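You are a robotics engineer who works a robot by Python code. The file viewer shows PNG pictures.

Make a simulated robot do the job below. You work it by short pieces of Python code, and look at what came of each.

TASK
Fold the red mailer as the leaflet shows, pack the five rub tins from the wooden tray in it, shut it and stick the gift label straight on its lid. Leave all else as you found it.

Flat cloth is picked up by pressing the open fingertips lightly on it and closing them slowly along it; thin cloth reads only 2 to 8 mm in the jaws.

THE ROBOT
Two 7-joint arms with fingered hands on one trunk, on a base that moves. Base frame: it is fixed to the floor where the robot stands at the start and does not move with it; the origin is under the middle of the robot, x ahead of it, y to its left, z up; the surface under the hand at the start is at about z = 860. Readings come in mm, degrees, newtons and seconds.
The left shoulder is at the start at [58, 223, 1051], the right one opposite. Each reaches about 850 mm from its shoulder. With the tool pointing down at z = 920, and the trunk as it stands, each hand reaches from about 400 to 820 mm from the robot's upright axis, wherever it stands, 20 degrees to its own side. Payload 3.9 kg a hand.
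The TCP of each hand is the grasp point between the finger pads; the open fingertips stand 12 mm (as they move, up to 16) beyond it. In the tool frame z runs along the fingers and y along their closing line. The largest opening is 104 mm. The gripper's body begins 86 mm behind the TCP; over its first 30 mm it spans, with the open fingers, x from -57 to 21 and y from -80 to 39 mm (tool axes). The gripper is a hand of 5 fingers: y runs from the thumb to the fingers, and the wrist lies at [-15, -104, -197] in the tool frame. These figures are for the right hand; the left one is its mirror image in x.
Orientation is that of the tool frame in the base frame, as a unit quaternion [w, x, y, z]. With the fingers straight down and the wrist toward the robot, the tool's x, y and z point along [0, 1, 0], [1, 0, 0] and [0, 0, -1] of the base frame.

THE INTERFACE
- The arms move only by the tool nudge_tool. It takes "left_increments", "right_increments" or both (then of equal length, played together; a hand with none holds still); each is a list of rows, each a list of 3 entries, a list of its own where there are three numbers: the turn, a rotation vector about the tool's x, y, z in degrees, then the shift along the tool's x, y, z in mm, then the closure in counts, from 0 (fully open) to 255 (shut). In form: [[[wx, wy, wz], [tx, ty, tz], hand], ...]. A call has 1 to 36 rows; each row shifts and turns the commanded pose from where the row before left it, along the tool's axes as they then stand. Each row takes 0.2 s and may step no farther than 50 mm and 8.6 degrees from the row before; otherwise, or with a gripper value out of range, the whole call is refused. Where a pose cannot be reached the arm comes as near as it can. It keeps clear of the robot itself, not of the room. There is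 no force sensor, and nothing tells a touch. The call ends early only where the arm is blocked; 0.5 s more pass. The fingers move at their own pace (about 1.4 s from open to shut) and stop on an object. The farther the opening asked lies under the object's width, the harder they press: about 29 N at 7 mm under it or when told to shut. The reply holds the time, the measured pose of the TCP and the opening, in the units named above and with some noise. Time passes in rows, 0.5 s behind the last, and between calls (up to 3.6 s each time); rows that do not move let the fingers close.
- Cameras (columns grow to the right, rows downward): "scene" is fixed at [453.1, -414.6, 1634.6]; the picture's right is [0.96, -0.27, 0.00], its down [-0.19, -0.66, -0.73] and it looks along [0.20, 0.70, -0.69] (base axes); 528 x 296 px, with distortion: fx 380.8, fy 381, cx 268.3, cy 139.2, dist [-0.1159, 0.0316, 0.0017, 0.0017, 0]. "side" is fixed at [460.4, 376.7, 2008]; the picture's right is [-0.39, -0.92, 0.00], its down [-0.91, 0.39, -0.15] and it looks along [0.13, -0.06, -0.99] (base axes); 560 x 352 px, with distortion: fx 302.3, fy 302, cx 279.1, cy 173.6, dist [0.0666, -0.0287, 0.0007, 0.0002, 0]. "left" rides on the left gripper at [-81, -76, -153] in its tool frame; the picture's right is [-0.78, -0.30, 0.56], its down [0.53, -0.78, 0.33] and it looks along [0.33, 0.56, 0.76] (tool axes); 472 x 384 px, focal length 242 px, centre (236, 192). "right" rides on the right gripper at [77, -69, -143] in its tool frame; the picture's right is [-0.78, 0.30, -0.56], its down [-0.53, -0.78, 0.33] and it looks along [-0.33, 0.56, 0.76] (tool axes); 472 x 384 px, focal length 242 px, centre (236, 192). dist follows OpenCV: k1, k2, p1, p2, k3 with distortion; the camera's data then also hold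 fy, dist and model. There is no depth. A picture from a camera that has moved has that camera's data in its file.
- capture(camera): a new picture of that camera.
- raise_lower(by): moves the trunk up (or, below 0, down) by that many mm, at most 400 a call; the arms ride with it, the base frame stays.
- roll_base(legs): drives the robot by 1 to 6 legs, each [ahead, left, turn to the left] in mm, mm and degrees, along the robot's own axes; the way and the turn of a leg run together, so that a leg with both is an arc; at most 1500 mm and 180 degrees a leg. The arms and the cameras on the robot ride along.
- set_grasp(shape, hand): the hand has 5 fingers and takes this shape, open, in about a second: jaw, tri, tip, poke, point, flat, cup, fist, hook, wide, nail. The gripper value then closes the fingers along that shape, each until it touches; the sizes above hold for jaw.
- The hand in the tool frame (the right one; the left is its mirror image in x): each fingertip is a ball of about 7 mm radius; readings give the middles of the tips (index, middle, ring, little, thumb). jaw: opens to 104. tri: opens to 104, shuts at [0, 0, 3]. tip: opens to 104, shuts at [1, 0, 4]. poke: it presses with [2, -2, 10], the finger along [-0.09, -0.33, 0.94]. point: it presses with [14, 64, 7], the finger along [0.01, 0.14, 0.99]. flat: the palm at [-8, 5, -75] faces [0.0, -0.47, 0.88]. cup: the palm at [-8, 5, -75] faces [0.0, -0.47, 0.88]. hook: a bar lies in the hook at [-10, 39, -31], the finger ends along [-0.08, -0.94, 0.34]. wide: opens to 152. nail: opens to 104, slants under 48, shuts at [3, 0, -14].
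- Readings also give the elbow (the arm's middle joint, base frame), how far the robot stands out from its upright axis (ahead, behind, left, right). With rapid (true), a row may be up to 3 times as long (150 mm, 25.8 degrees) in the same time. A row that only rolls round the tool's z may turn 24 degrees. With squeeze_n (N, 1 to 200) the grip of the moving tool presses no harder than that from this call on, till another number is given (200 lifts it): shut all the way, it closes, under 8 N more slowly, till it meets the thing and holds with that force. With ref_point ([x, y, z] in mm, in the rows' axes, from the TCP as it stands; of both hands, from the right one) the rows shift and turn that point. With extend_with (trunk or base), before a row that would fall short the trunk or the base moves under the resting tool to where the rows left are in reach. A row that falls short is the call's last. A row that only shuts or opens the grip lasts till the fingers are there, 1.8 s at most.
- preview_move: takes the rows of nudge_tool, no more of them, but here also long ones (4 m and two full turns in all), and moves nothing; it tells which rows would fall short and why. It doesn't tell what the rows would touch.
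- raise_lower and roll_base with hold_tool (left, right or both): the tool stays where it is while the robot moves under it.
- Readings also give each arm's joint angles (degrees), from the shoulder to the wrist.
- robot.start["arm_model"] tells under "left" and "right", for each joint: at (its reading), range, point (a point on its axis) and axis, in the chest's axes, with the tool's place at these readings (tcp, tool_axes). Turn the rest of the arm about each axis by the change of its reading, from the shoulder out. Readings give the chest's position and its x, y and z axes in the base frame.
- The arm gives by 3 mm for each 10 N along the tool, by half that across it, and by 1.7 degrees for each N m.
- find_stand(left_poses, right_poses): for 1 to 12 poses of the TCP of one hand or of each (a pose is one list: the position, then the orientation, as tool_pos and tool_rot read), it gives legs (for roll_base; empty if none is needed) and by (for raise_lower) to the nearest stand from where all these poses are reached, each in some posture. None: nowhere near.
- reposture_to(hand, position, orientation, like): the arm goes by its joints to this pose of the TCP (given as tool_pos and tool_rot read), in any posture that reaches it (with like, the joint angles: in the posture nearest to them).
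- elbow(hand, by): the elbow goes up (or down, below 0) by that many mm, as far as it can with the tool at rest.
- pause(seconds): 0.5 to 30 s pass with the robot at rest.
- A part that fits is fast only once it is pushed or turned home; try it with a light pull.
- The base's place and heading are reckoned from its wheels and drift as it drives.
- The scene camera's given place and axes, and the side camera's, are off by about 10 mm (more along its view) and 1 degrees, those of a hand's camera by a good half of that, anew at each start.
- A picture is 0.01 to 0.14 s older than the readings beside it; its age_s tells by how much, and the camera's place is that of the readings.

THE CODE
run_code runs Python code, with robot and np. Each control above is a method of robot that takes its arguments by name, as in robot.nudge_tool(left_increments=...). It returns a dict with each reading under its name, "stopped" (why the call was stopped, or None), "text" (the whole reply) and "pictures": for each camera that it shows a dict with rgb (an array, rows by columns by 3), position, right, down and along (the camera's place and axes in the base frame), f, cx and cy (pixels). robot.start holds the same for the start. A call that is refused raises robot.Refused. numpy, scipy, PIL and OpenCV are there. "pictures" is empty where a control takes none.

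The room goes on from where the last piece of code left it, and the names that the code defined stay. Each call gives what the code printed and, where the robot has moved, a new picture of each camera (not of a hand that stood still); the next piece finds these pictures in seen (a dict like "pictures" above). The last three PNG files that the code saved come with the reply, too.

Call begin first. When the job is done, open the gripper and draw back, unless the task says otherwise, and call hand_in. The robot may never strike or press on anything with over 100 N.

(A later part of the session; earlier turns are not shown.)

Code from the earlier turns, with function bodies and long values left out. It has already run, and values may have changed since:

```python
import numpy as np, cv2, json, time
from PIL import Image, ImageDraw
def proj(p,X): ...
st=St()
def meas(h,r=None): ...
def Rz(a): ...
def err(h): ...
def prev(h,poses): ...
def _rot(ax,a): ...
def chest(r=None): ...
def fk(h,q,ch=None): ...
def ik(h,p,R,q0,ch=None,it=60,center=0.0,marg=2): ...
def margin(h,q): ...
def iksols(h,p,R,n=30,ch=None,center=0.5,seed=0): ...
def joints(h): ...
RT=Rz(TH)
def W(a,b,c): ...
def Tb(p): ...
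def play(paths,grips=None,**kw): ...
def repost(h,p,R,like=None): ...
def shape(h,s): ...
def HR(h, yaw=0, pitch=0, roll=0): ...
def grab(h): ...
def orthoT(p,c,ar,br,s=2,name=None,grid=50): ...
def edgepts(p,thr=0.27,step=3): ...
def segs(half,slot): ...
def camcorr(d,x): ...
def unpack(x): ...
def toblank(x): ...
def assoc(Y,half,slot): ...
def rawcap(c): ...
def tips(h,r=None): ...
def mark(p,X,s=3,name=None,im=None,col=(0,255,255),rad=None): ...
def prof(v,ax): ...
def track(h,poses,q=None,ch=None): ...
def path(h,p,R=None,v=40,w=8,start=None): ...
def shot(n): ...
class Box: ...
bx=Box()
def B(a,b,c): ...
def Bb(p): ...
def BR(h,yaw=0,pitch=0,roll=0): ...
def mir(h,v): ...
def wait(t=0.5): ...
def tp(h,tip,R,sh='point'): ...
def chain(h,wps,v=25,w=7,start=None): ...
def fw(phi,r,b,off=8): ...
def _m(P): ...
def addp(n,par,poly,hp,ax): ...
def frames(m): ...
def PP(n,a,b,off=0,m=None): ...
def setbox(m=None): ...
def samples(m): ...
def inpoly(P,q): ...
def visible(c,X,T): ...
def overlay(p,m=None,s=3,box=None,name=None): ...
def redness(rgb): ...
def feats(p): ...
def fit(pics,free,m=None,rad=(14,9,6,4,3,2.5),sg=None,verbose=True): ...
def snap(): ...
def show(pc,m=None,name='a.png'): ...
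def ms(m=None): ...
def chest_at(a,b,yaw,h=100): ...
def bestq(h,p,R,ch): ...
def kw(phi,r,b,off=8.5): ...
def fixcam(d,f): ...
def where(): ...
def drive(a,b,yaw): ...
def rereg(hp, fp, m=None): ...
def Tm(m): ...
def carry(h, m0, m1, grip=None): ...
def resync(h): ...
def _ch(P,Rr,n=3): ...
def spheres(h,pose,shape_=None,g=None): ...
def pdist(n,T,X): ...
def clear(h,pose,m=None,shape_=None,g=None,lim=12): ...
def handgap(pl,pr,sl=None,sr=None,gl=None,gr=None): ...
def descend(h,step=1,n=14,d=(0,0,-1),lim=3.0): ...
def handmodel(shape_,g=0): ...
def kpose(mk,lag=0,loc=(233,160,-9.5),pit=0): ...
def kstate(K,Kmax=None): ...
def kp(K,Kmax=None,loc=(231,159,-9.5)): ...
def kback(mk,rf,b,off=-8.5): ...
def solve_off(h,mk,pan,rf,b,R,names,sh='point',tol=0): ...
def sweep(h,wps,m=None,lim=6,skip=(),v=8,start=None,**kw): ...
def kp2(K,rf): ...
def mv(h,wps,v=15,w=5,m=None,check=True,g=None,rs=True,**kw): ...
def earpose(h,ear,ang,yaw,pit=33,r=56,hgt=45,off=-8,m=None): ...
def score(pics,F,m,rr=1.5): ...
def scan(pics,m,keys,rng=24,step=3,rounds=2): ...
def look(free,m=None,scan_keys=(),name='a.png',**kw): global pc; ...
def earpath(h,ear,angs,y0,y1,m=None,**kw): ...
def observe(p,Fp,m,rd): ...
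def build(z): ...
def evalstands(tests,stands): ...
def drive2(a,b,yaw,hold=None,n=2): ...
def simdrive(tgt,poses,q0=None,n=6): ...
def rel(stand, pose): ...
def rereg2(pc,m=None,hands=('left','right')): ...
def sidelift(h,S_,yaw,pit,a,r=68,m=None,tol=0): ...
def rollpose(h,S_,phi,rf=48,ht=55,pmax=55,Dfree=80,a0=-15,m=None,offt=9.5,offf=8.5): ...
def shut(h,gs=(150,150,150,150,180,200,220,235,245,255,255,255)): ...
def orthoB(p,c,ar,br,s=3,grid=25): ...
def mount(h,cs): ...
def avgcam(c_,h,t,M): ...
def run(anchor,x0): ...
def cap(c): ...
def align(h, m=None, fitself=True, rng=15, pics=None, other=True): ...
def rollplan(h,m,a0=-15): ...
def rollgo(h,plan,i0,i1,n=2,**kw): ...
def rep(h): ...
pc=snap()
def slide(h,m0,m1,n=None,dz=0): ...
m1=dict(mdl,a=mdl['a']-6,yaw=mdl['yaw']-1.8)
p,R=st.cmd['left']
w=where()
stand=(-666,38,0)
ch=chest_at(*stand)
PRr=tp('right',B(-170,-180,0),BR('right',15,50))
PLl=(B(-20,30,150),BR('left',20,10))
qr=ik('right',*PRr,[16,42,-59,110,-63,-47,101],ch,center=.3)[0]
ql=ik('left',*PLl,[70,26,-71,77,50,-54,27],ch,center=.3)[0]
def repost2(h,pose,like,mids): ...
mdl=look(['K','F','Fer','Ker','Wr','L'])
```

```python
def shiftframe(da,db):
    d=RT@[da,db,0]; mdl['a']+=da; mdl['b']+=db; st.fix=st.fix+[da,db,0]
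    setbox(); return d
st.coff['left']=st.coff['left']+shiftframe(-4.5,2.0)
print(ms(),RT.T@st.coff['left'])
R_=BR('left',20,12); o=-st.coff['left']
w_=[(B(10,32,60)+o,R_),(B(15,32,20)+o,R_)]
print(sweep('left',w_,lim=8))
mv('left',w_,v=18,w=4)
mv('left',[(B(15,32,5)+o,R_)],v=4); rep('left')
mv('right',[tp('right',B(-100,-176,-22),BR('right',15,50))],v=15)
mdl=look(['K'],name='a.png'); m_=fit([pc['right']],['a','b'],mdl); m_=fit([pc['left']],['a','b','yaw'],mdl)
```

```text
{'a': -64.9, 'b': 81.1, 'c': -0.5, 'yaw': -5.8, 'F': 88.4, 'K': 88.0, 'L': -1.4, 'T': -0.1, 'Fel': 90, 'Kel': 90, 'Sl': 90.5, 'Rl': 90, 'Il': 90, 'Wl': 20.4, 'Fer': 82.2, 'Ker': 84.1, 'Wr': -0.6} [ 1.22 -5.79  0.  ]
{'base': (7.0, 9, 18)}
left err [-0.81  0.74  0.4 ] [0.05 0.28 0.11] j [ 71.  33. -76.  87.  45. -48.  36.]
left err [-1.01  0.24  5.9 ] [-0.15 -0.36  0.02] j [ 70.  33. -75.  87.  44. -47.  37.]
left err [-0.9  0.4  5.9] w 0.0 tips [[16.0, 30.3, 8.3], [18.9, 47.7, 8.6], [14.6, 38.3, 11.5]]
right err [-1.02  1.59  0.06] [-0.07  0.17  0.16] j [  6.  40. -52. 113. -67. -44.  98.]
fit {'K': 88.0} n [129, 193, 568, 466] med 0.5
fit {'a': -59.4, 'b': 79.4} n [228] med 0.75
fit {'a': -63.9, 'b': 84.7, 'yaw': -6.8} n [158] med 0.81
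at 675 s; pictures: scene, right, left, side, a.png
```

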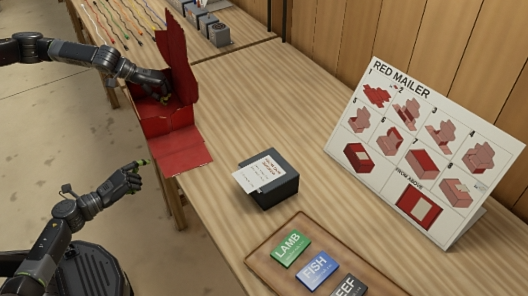

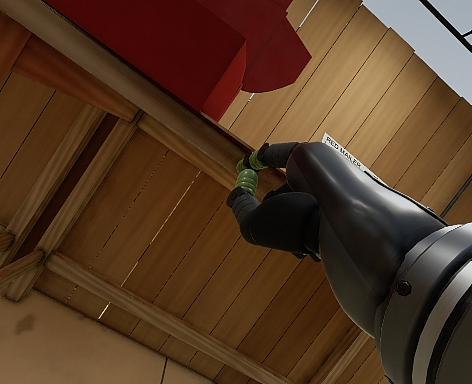

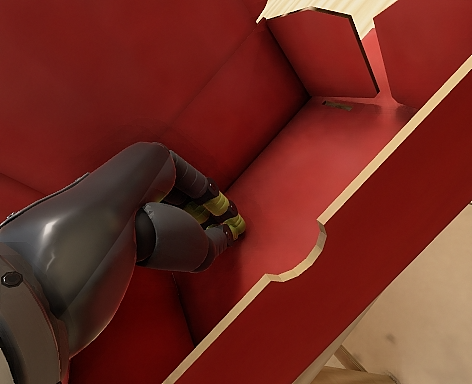

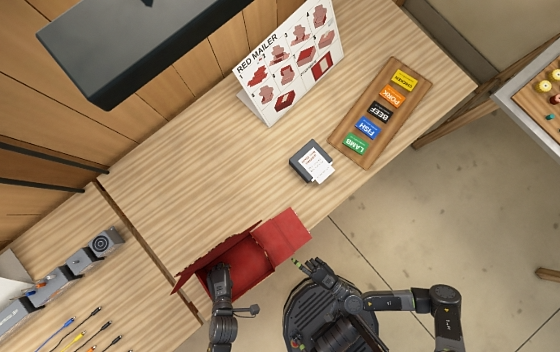

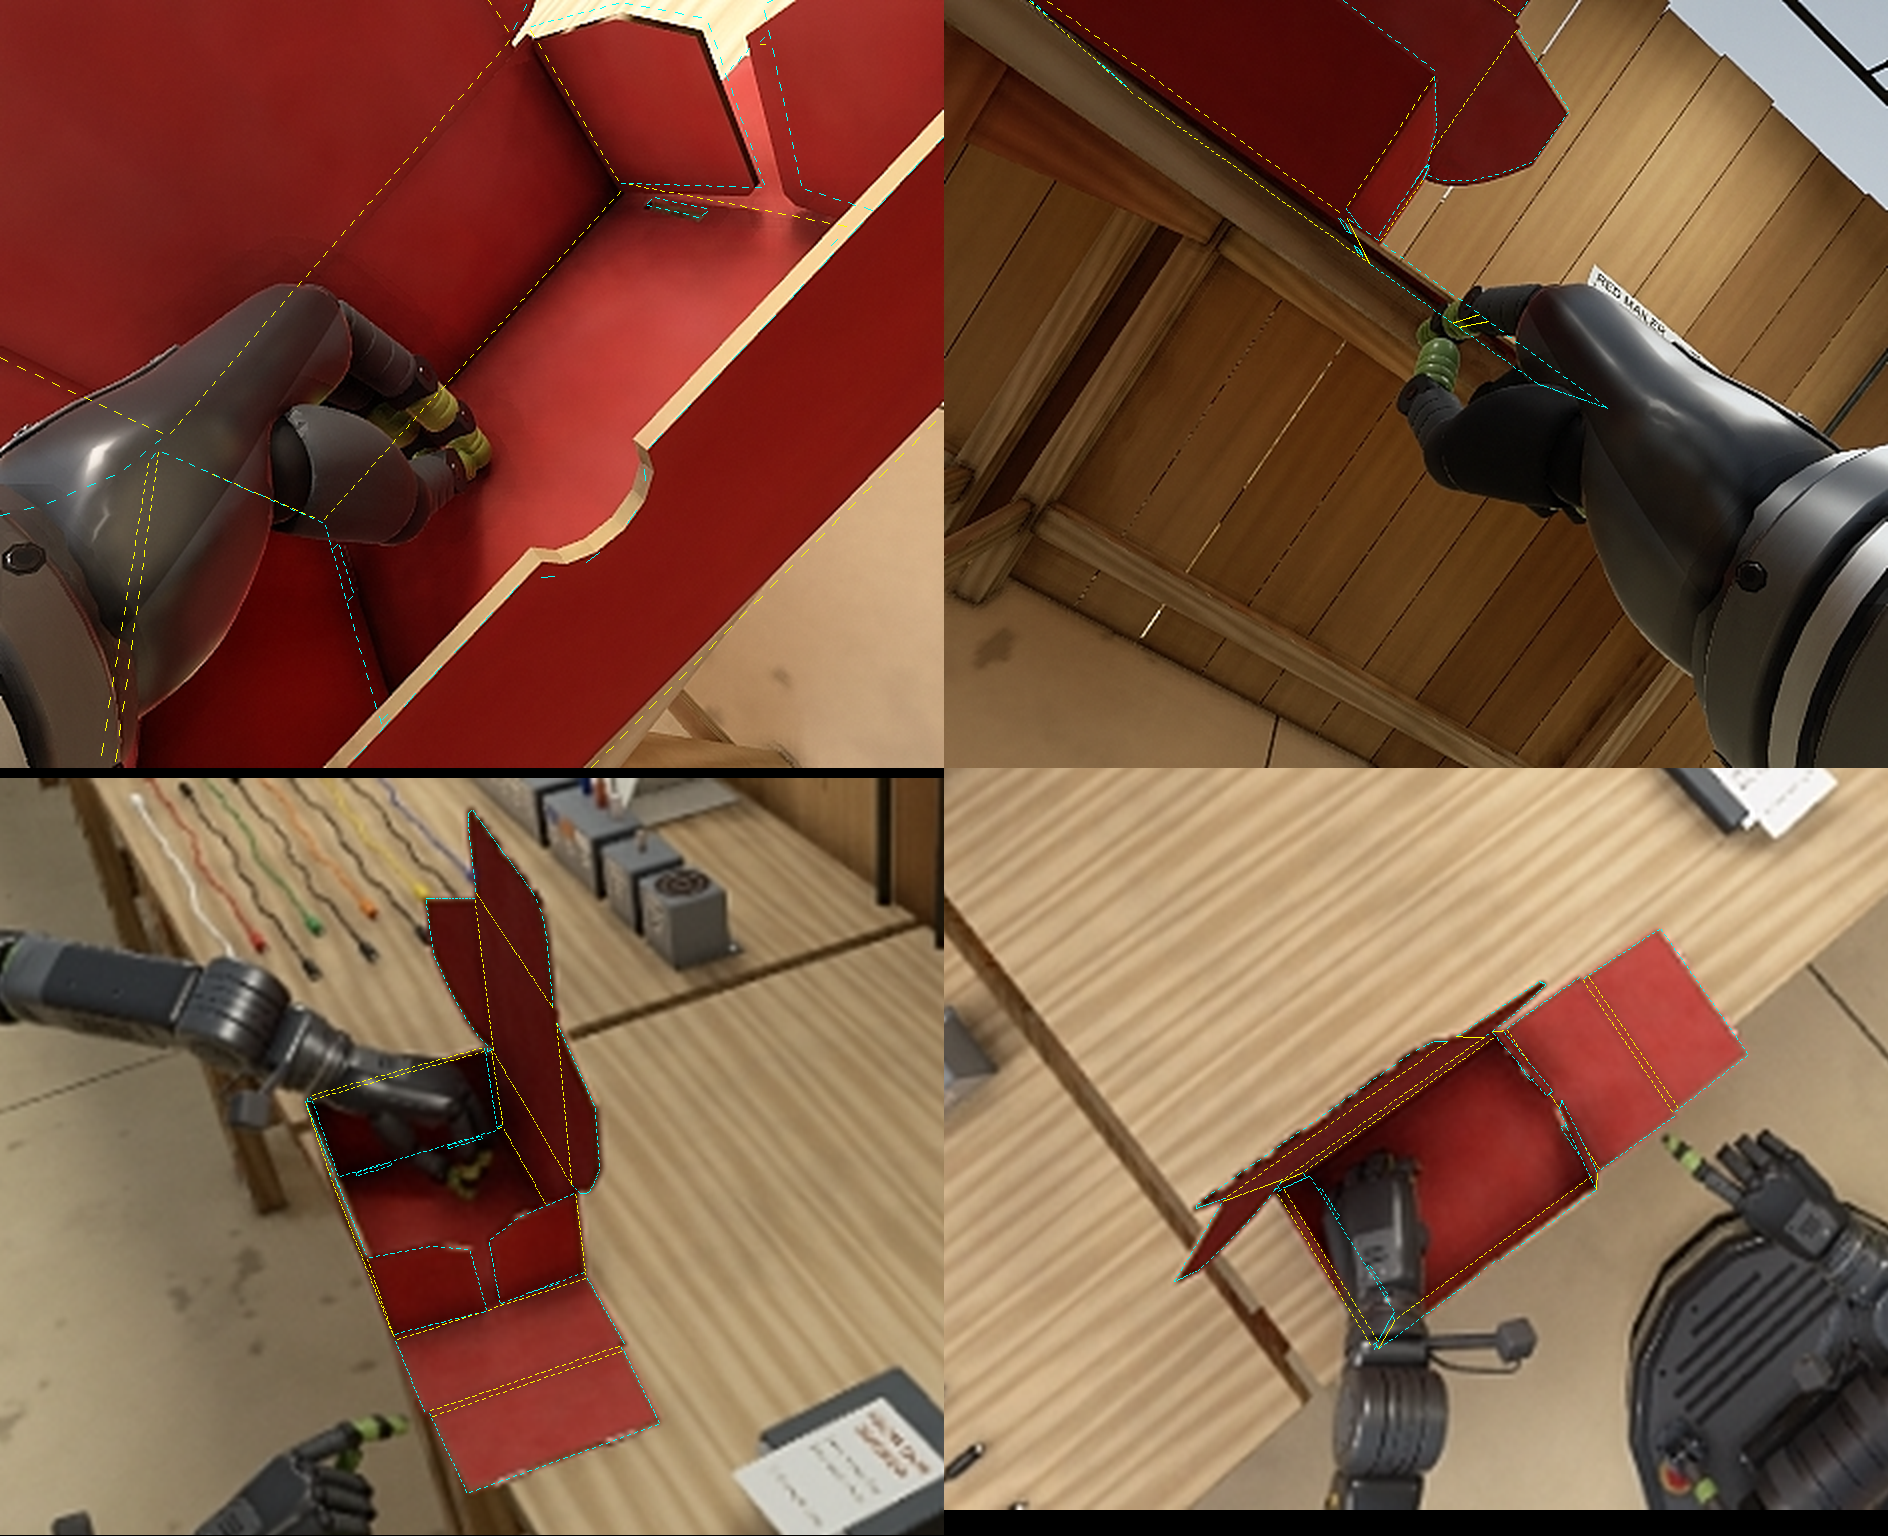

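```python
def tipcheck(h,pc,name='a.png',idx=(0,4),half=20,s=20,cams=('scene','side')):
    T_=tips(h)[list(idx)]; ims=[]
    for k in cams:
        c_=pc[k]; uv=proj(c_,T_); cx,cy=uv[0].round().astype(int)
        im=Image.fromarray(c_['rgb'].astype(np.uint8)).crop((cx-half,cy-half,cx+half,cy+half)).resize((2*half*s,2*half*s),Image.BICUBIC); dr=ImageDraw.Draw(im)
        for (u,v),X in zip(uv,T_):
            rad=7*c_['f']/np.linalg.norm(X-c_['position'])*s; x=(u+.5-cx+half)*s;y=(v+.5-cy+half)*s; dr.ellipse([x-rad,y-rad,x+rad,y+rad],outline=(0,255,255),width=2)
        X=T_[0]; o_=(uv[0]+.5-[cx,cy]+half)*s
        for d,col in [(bx.R[:,0],(255,0,0)),(bx.R[:,1],(0,0,255))]:
            e=(proj(c_,X+20*d)+.5-[cx,cy]+half)*s; dr.line([*o_,*e],fill=col,width=2)
        ims.append(im)
    im=Image.new('RGB',(sum(i.width for i in ims),ims[0].height))
    for j,i in enumerate(ims): im.paste(i,(j*i.width,0))
    im.save(name)
tipcheck('right',pc)
```

```text
at 675 s; pictures: a.png
```

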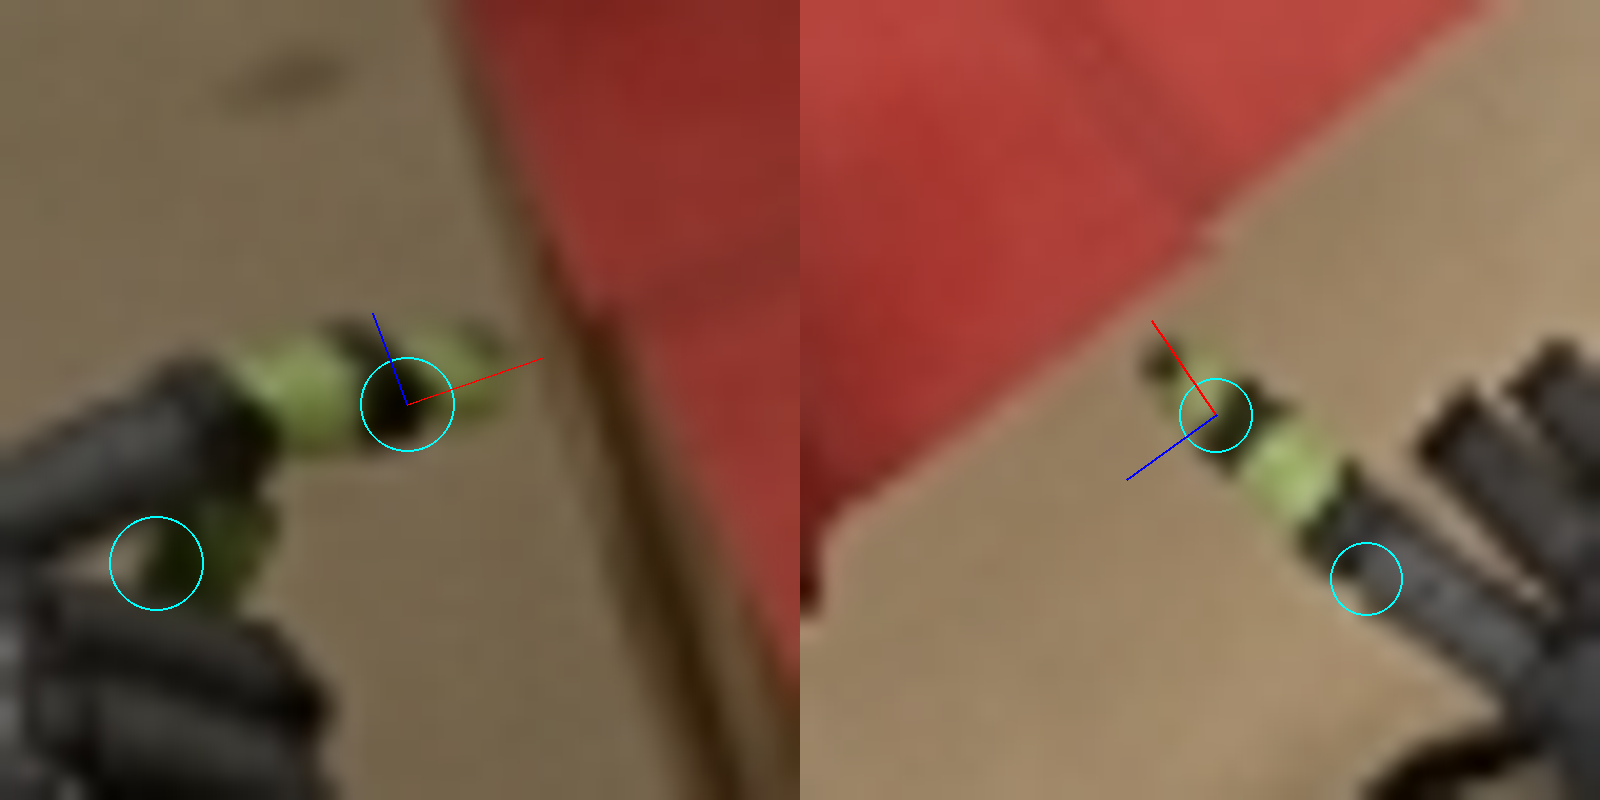

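```python
st.coff['left']=st.coff['left']+shiftframe(-9,0)
mP=dict(mdl)
planA=[(0,15,50,-64),(5,15,50,-64),(10,15,50,-63),(20,20,48,-61),(30,25,46,-57),(38,30,44,-53),(45,35,42,-50)]
seqA=[sidelift('right',*x,m=mP,r=66)[0] for x in planA]
mv('right',[tp('right',B(-64,-176,-24),BR('right',15,50))],v=8); rep('right')
mv('right',seqA,v=6,w=3)
mdl=look(['Sr'],scan_keys=['Sr'],Sr=45); print(ms(),Bb(tips('right'))[0],err('left'))
m_=fit([pc['right']],['a','b'],mdl)
```

```text
right err [-1.18  0.24  1.16] [0.02 0.12 0.18] j [  9.  39. -50. 109. -65. -42.  99.]
right err [-1.1  0.5  1.2] w 95.9 tips [[-66.2, -176.4, -23.1], [-144.5, -221.5, -39.1], [-106.2, -181.9, -31.2]]
right err [ 1.59  0.52 -0.41] [-0.21 -0.07  0.03] j [ 30.  57. -58. 116. -28. -23.  84.]
fit {'Sr': 47.1} n [119, 140, 452, 356] med 0.75
{'a': -73.9, 'b': 81.1, 'c': -0.5, 'yaw': -5.8, 'F': 88.4, 'K': 88.0, 'L': -1.4, 'T': -0.1, 'Fel': 90, 'Kel': 90, 'Sl': 90.5, 'Rl': 90, 'Il': 90, 'Wl': 20.4, 'Fer': 82.2, 'Ker': 84.1, 'Sr': 47.1, 'Wr': -0.6} [ -48.43 -164.98   36.65] (array([ 1.29, -0.26,  4.2 ]), array([ 0.  , -0.54,  0.03]))
fit {'a': -70.7, 'b': 73.9} n [165] med 0.77
at 680 s; pictures: scene, right, side, a.png
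```

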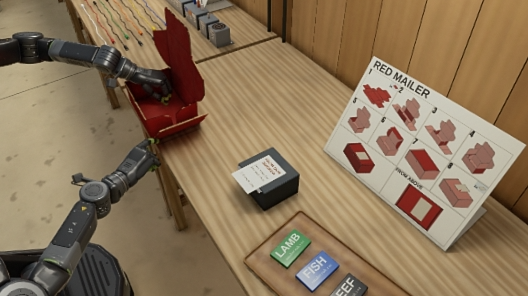

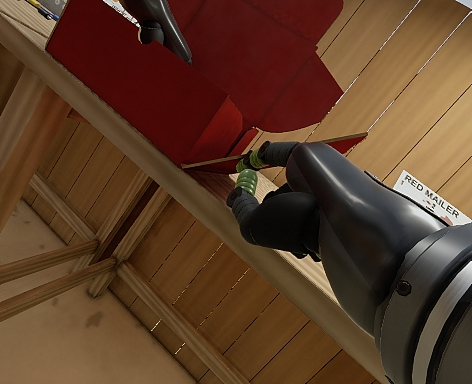

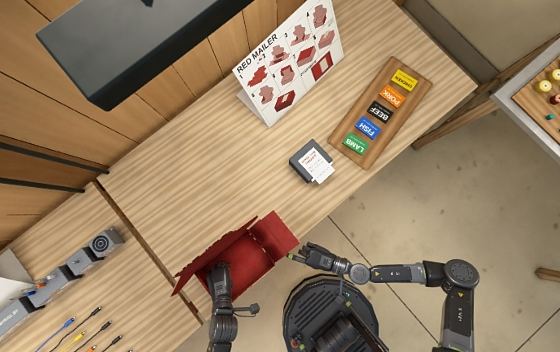

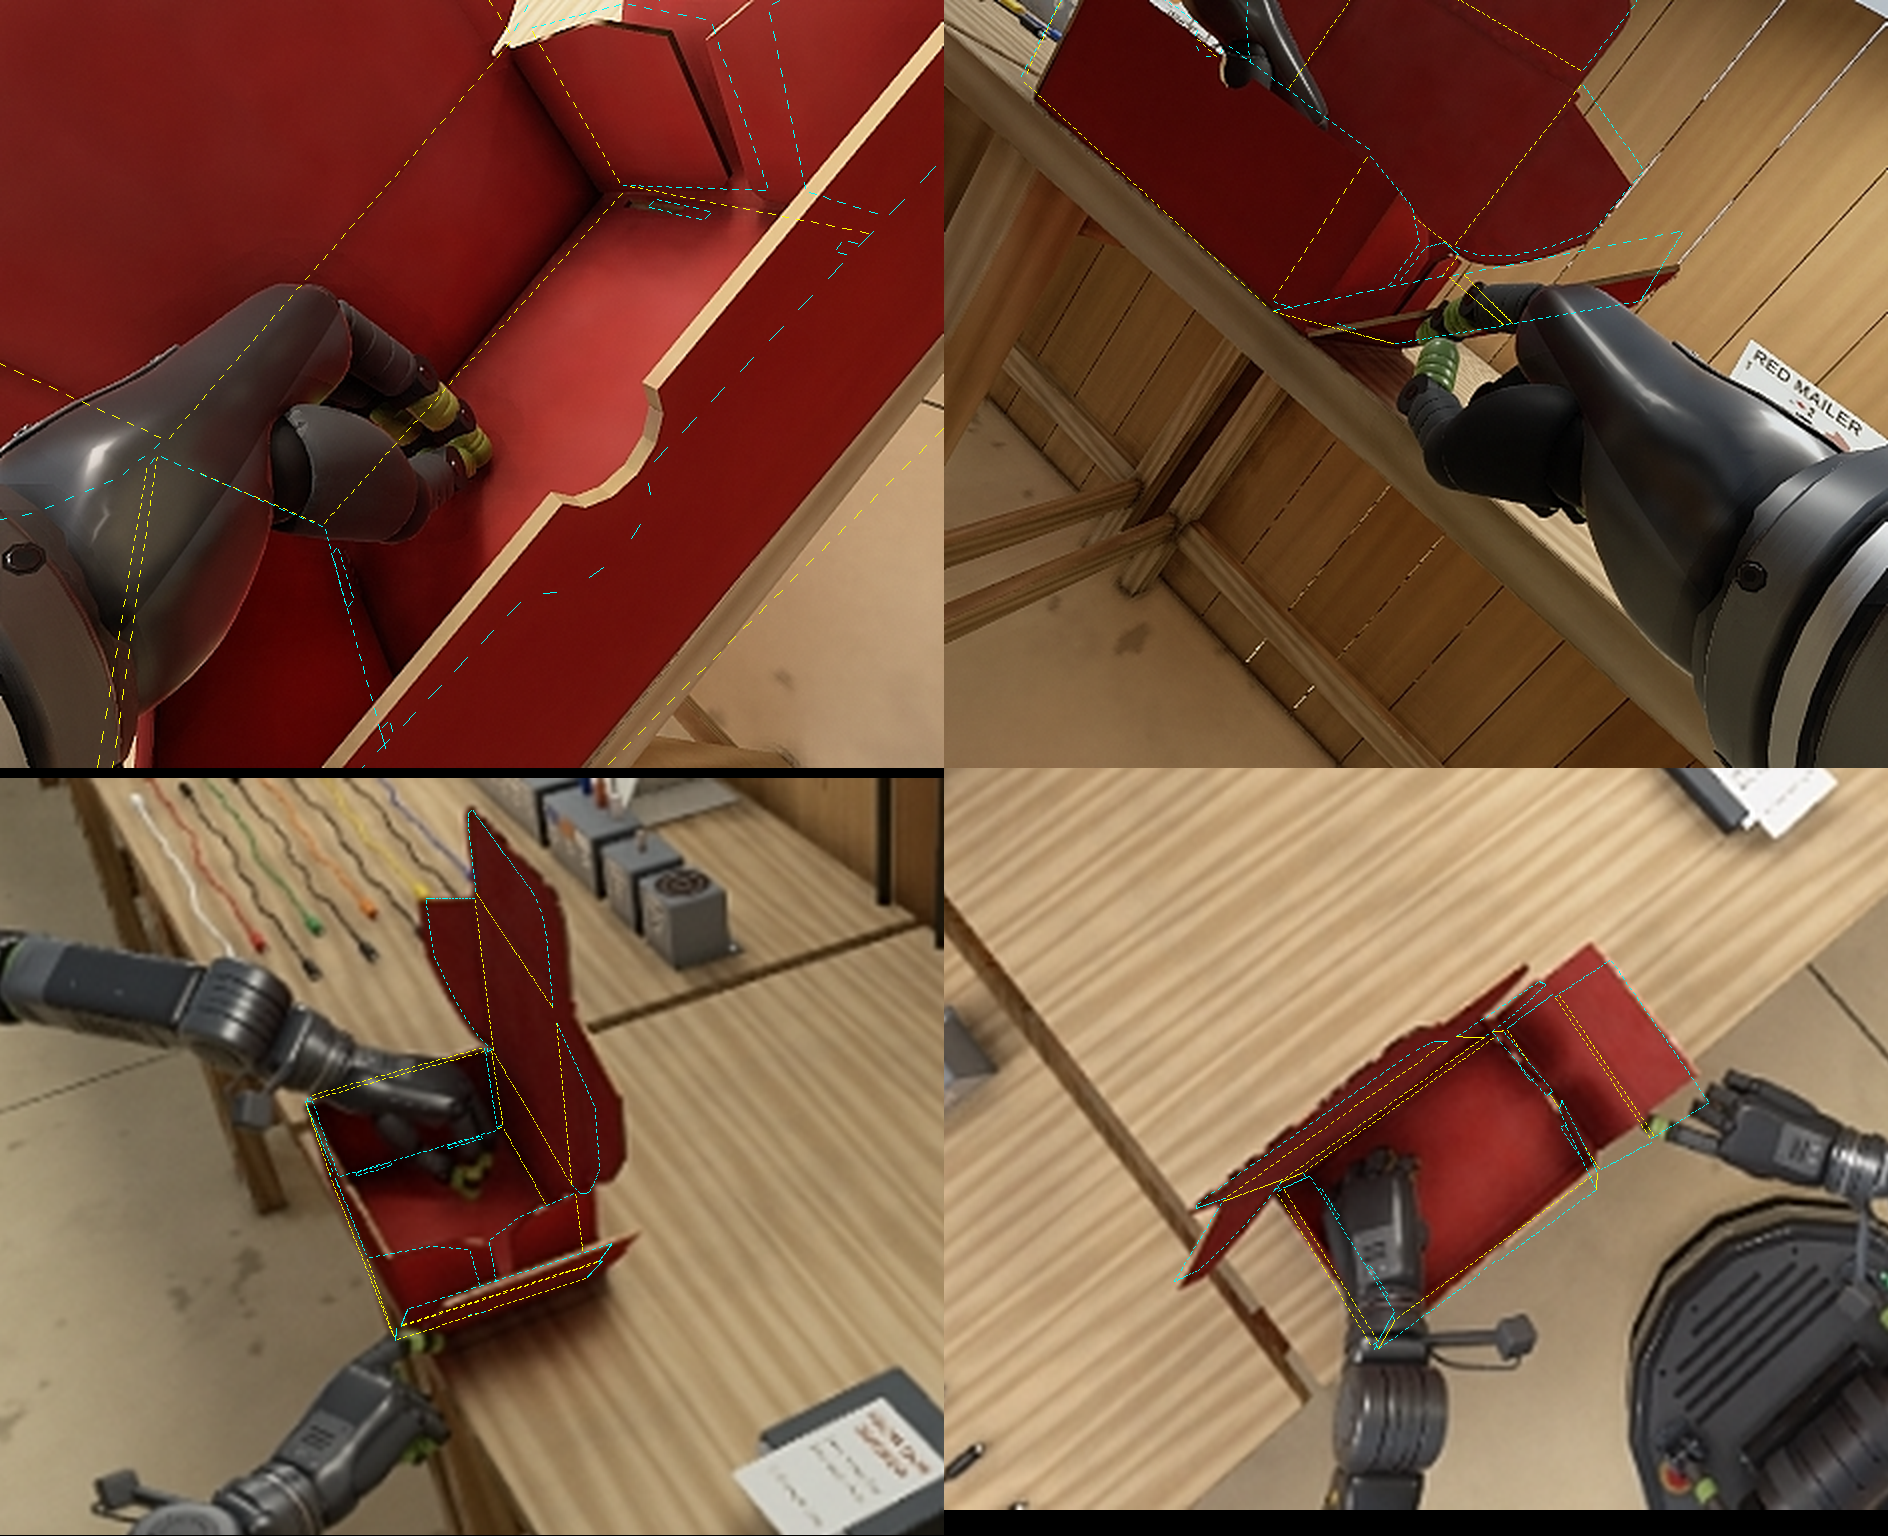

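```python
fp=[pc['scene'],pc['side']]
mdl=fit(fp,['a','b','yaw','Sr'],scan(fp,dict(mdl,yaw=-1,a=-70,Sr=42),['yaw','a','b','Sr']),rad=(6,4,3,2.5)); setbox()
m_=fit([pc['right']],['a','b','yaw'],mdl); m_=fit([pc['left']],['a','b','yaw'],mdl)
show(pc,mdl,'b.png'); tipcheck('right',pc); rep('right'); rep('left')
```

```text
fit {'a': -68.1, 'b': 76.7, 'yaw': -1.7, 'Sr': 48.0} n [511, 470] med 0.41
fit {'a': -63.4, 'b': 74.0, 'yaw': 0.2} n [223] med 0.79
fit {'a': -66.9, 'b': 83.2, 'yaw': -3.5} n [171] med 0.69
right err [ 1.7  0.1 -0.4] w 95.9 tips [[-66.0, -157.0, 36.7], [-130.9, -222.7, 34.2], [-104.3, -173.9, 35.3]]
left err [ 1.2 -0.6  4.2] w 0.0 tips [[23.7, 31.7, 6.5], [27.2, 48.5, 7.3], [22.2, 40.9, 11.1]]
at 680 s; pictures: b.png, a.png
```

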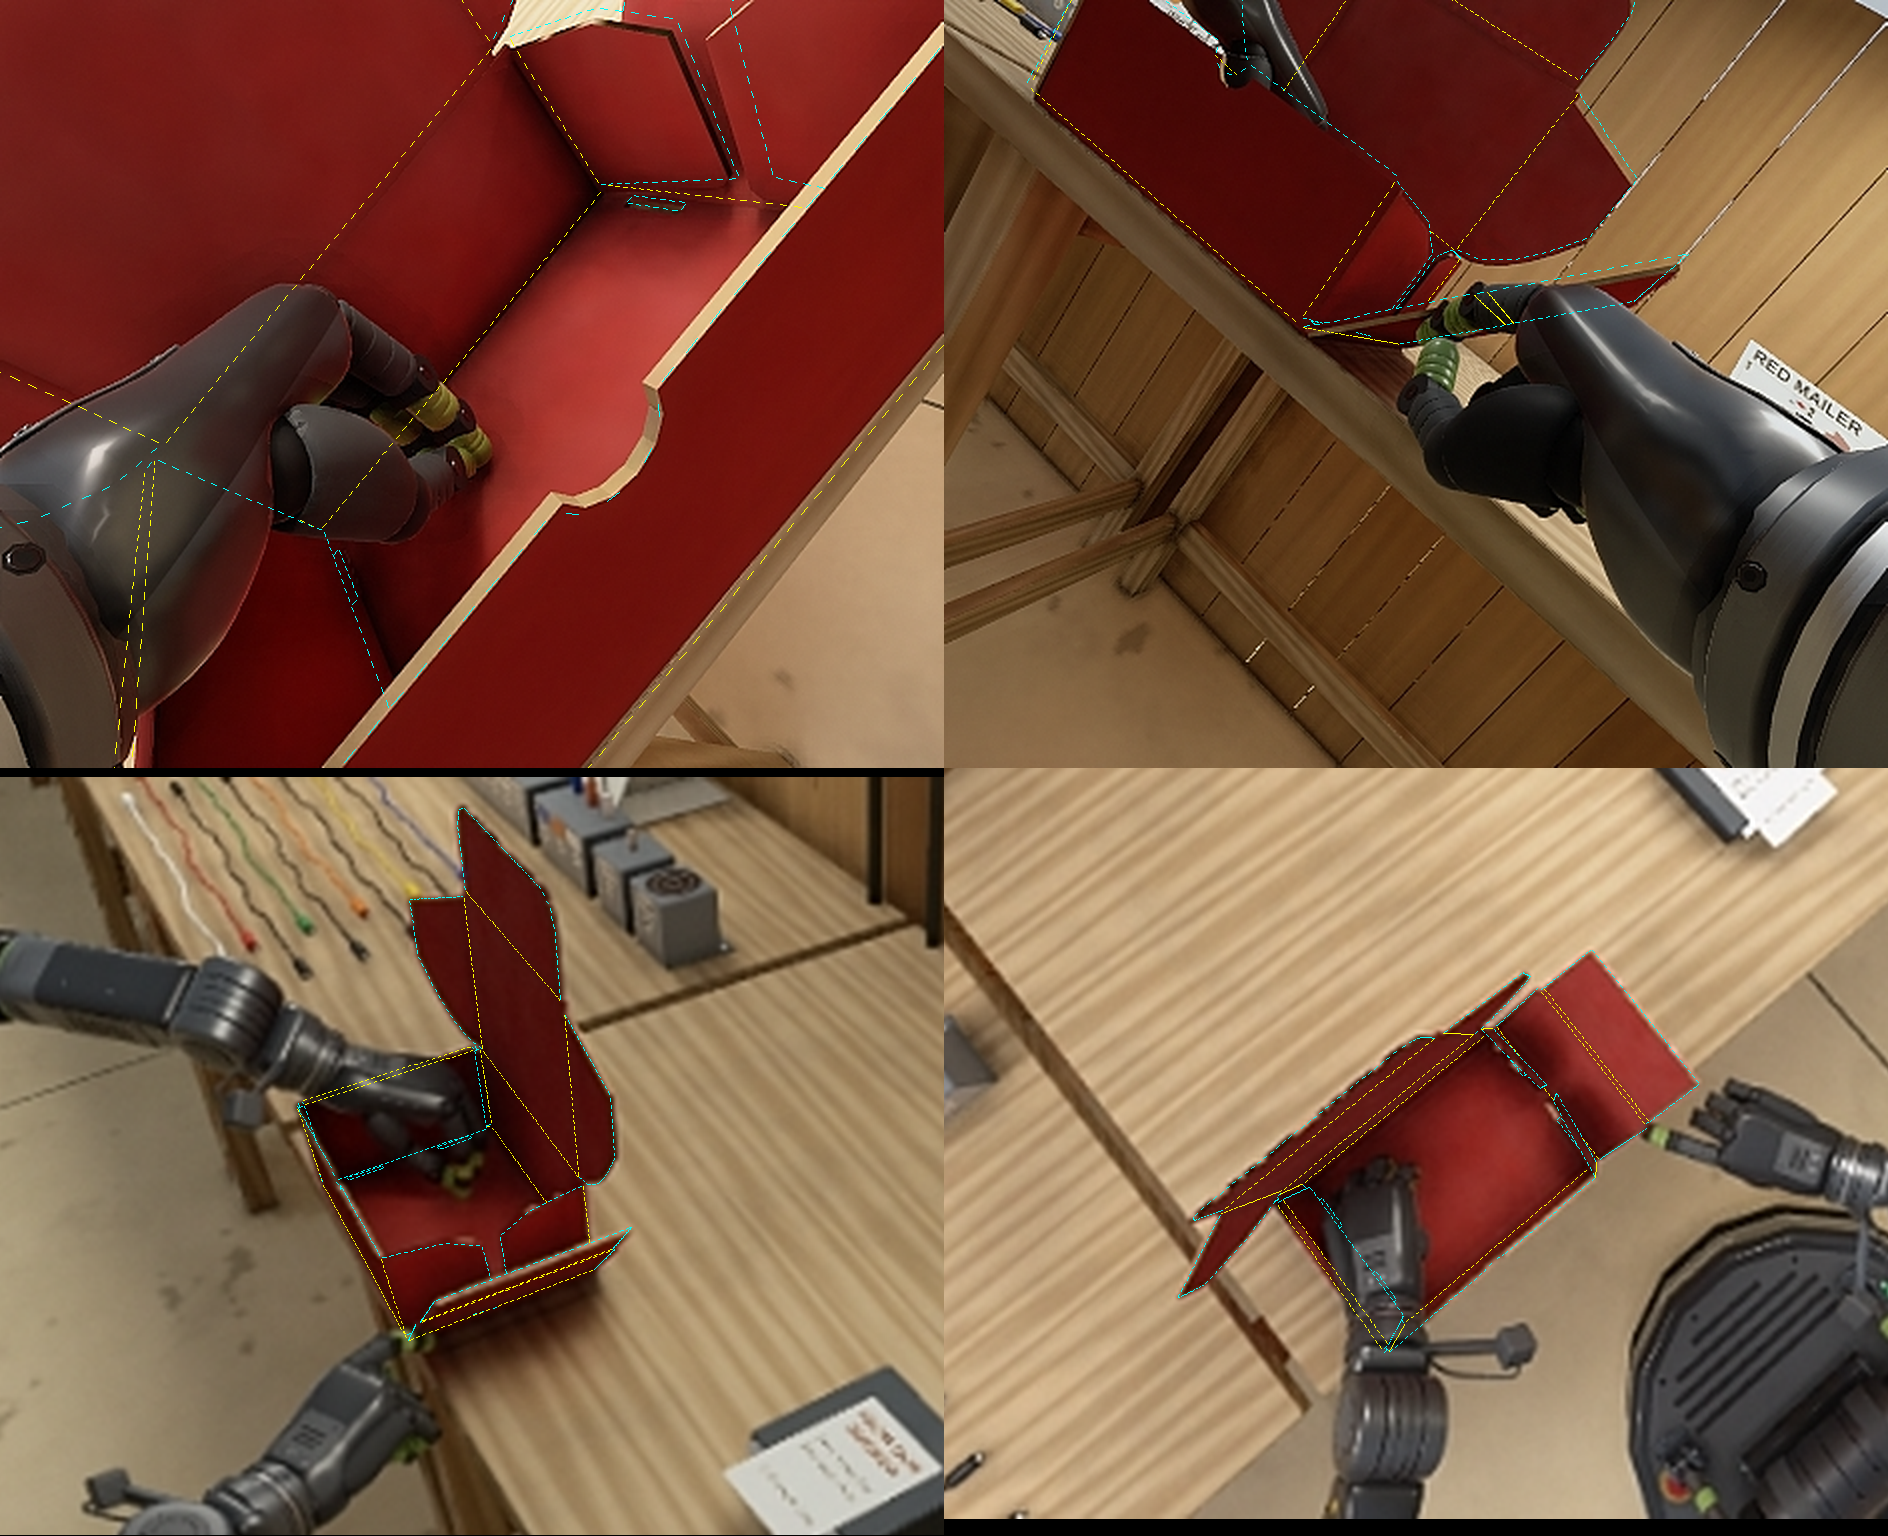

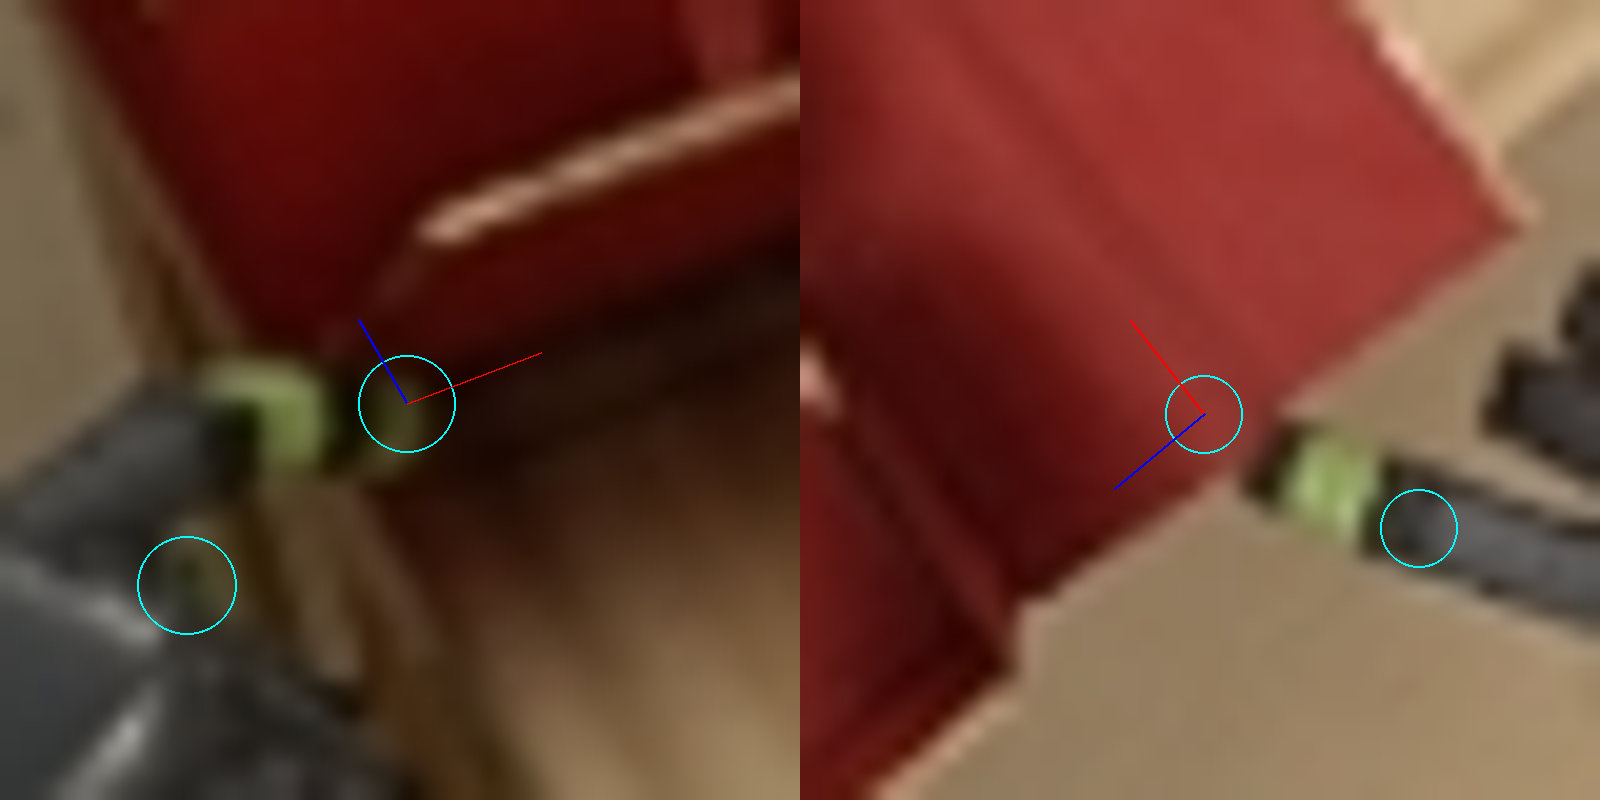

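```python
p,R=st.cmd['left']; mv('left',[(p-[0,0,2.5],R)])
mP=dict(mdl)
planA=[(50,46,40,-64),(54,56,38,-63),(59,63,36,-59),(64,68,35,-50),(69,70,35,-40),(74,70,34,-30),(79,70,33,-22)]
seqA=[sidelift('right',*x,m=mP,r=64) for x in planA]
for x,(po,off,c) in zip(planA,seqA): print(x,off,c)
mv('right',[s[0] for s in seqA],v=6,w=3); rep('right')
pc=snap(); fp=[pc['scene'],pc['side']]
mdl=fit(fp,['a','b','yaw','Sr'],scan(fp,dict(mdl,Sr=80),['Sr','yaw']),rad=(6,4,3,2.5)); setbox(); show(pc); rep('right')
```

```text
left err [ 1.49 -0.36  6.7 ] [-0.01 -0.7   0.03] j [ 69.  33. -75.  87.  43. -47.  37.]
(50, 46, 40, -64) -9.0 {'Sr': (-0.2, 6), 'Rr': (0.4, 6), 'Ir': (3.2, 5)}
(54, 56, 38, -63) -8.0 {'Sr': (-0.4, 9), 'Rr': (0.7, 6), 'Ir': (3.0, 5)}
(59, 63, 36, -59) -8.0 {'Sr': (-0.4, 9), 'Rr': (2.1, 6), 'Ir': (4.5, 6)}
(64, 68, 35, -50) -8.0 {'Sr': (-0.4, 9), 'Rr': (3.6, 6), 'Ir': (5.8, 6)}
(69, 70, 35, -40) -8.0 {'Sr': (-0.4, 9), 'Rr': (5.2, 6), 'Ir': (7.3, 6)}
(74, 70, 34, -30) -8.0 {'Sr': (-0.4, 9), 'Rr': (6.1, 7), 'Ir': (8.4, 6)}
(79, 70, 33, -22) -8.0 {'Fer': (7.0, 9), 'Sr': (-0.4, 9), 'Rr': (6.9, 7), 'Ir': (9.6, 6)}
right err [0.99 0.47 0.04] [ 0.13 -0.14  0.11] j [ 70.  48. -82.  77. -29.  38.  94.]
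right err [1.1 0.2 0. ] w 0.0 tips [[-21.3, -130.1, 62.3], [-29.3, -222.2, 71.0], [-39.7, -167.9, 64.9]]
fit {'a': -68.1, 'b': 76.5, 'yaw': -1.7, 'Sr': 80.4} n [437, 392] med 0.41
right err [1.1 0.2 0. ] w 0.0 tips [[-21.4, -129.8, 62.3], [-29.4, -222.0, 71.0], [-39.8, -167.6, 64.9]]
at 685 s; pictures: scene, right, side, a.png
```

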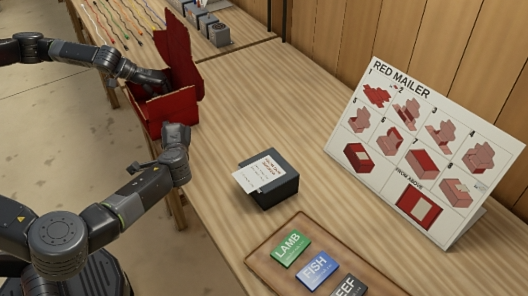

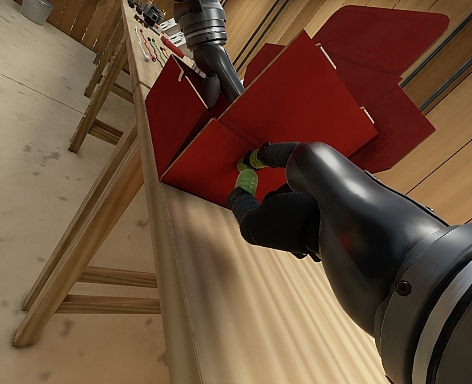

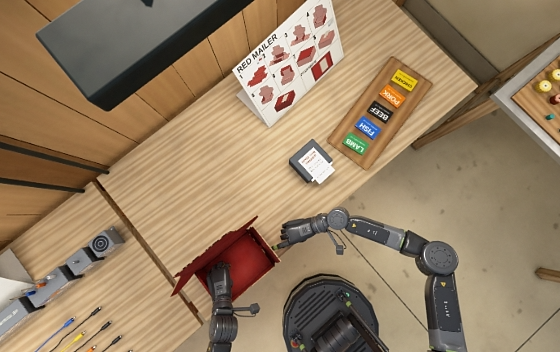

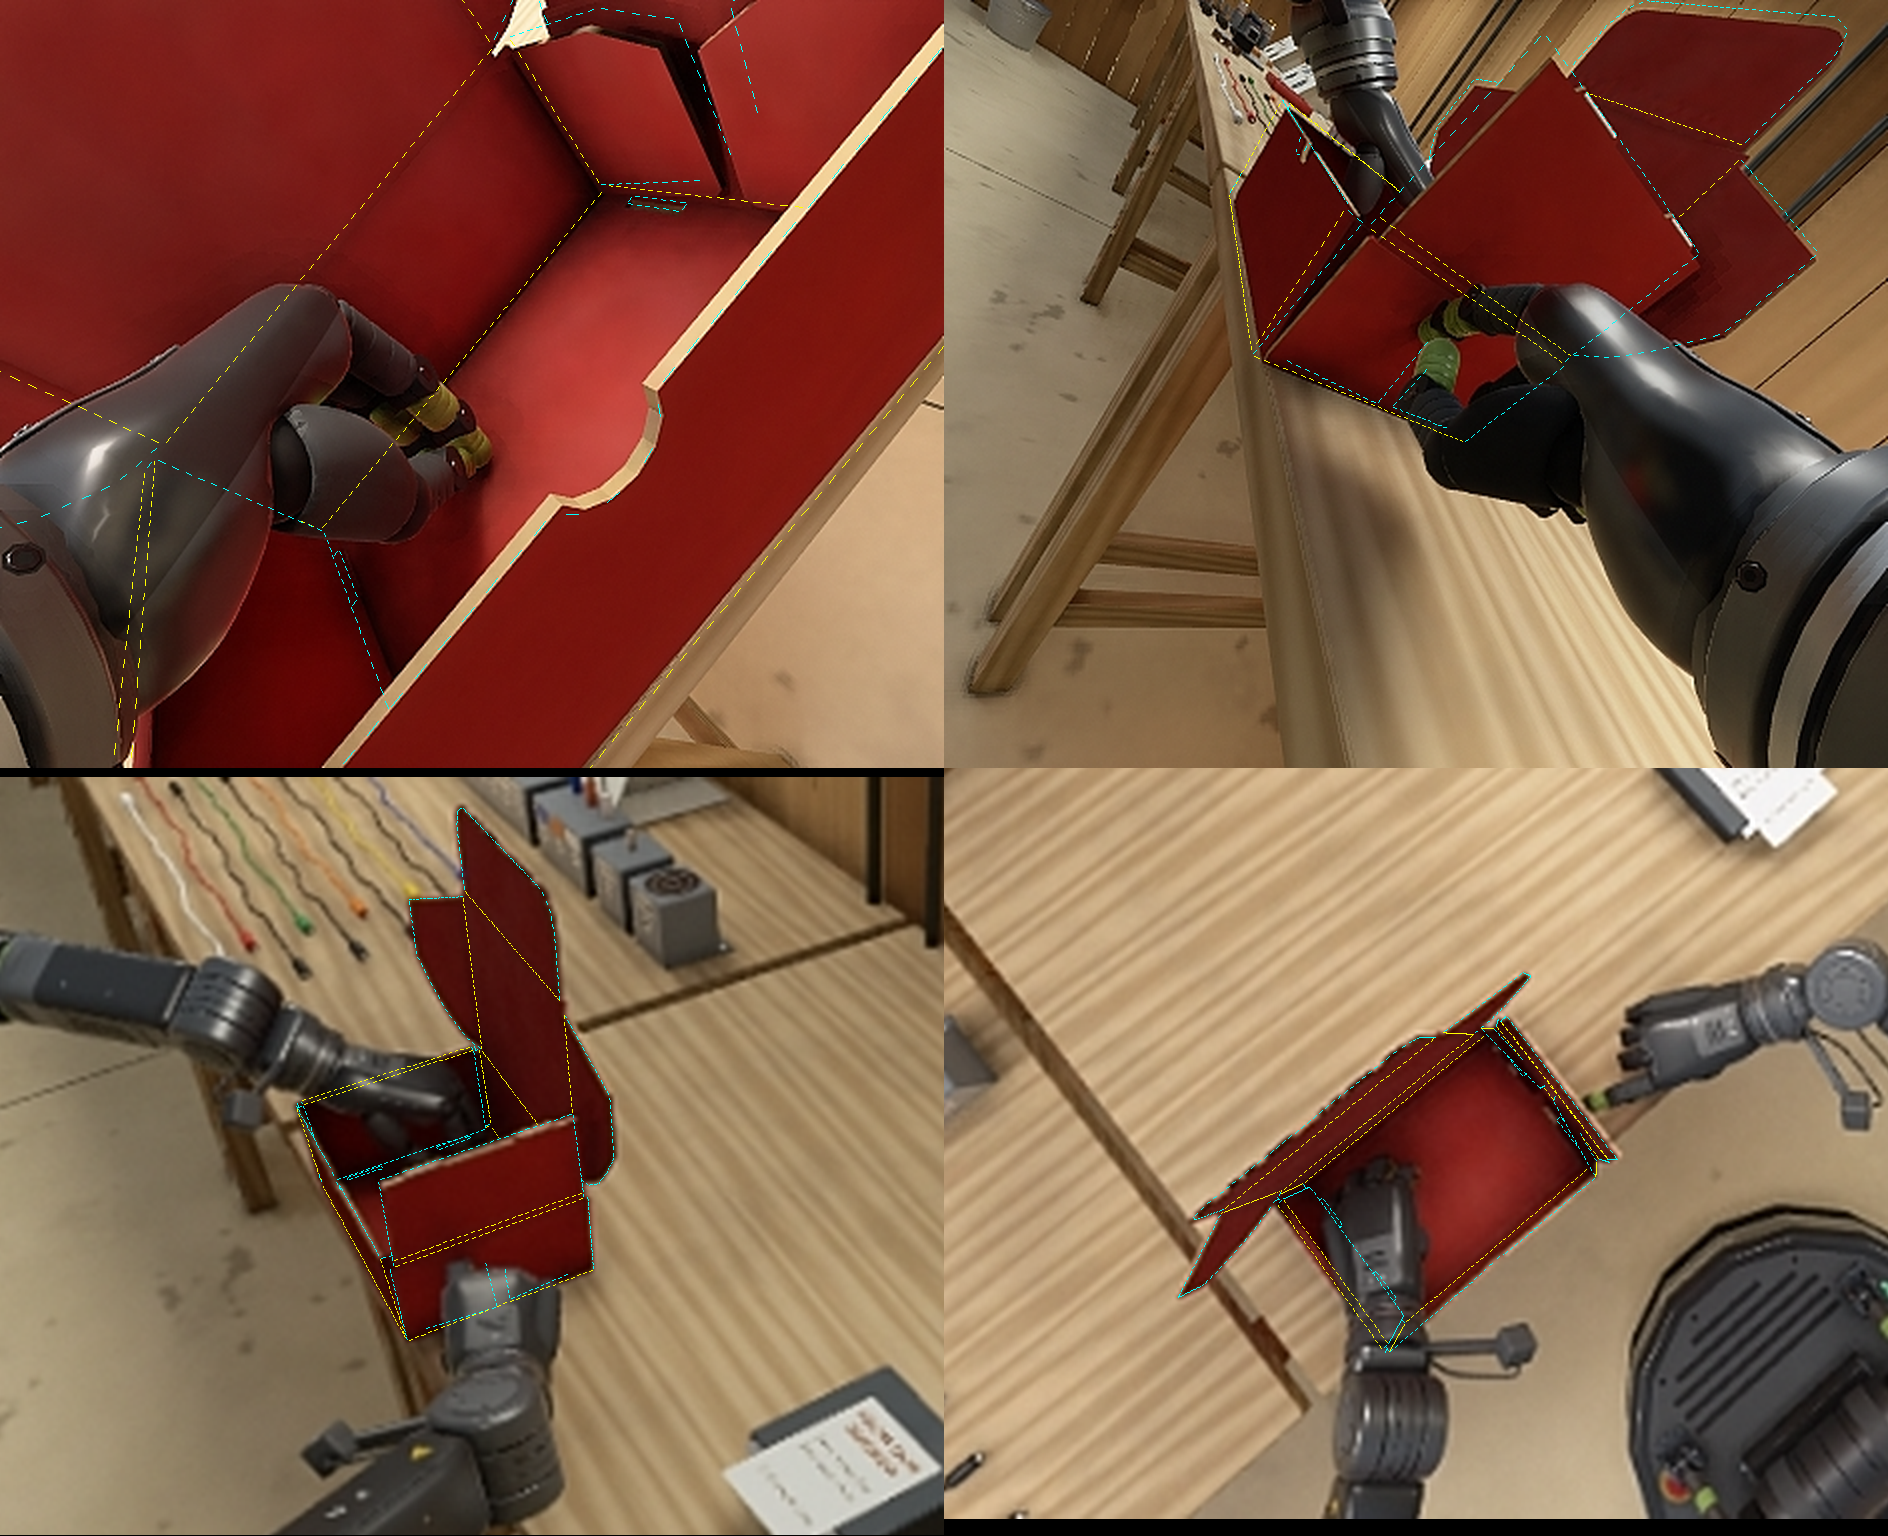

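```python
mv('right',[tp('right',B(-20,-120.5,64),BR('right',70,33))],v=3); rep('right')
w_=[tp('right',B(-20,-b,c),BR('right',70,33)) for b,c in [(150,58),(165,48),(185,36),(205,32),(250,40),(270,110)]]
mv('right',w_,v=10,w=3)
pc=snap(); fp=[pc['scene'],pc['side']]
mdl=fit(fp,['a','b','yaw','Sr'],scan(fp,dict(mdl,Sr=60),['Sr']),rad=(6,4,3,2.5)); setbox()
print(clear('right',st.cmd['right'],shape_='jaw',g=0,lim=25))
shape('right','jaw')
RPn=rollplan('right',mdl)
p0=RPn[0][2]; appr=[(p0[0]+bx.R@[0,-22,12],p0[1]),p0]
print(sweep('right',appr+[x[2] for x in RPn[1:3]],lim=15,g=96,skip=('Ir',)),track('right',chain('right',appr+[x[2] for x in RPn[1:]])))
print([handgap(st.cmd['left'],x[2],'jaw','jaw',255,x[3]) for x in RPn[8:]],[clear('left',st.cmd['left'],x[4],lim=30).get('Ir') for x in RPn[6:14]])
```

```text
right err [ 0.83 -0.77 -1.29] [ 0.13 -0.17  0.21] j [ 70.  47. -83.  77. -29.  37.  95.]
right err [ 0.6 -1.  -1.3] w 0.0 tips [[-20.2, -122.3, 62.9], [-27.8, -213.8, 72.9], [-38.2, -159.5, 66.8]]
right err [0.54 1.2  0.01] [ 0.13 -0.14  0.1 ] j [ 72.  57. -77.  66. -26.  59.  92.]
fit {'a': -68.3, 'b': 75.7, 'yaw': -1.7, 'Sr': 51.8} n [530, 476] med 0.47
{}
right jaw [[6.6, 57.4, 2.8], [-11.5, 54.1, 4.4], [-28.1, 53.3, 1.6], [-43.2, 46.3, -13.7], [2.6, -50.9, 4.2]] 97.1
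{'label': (16.5, 76, 12)} (np.float64(0.011352770336299809), 23.141826518217528, array([ 83.87,  23.28, -86.12,  57.55, -60.79,  64.04, 115.84]))
[89.8, 82.8, 76.7, 72.6, 70.5, 70.9, 72.8, 74.9, 76.2, 78.4, 82.4, 88.4, 93.2] [None, None, None, None, None, None, None, None]
at 694 s; pictures: scene, right, side
```

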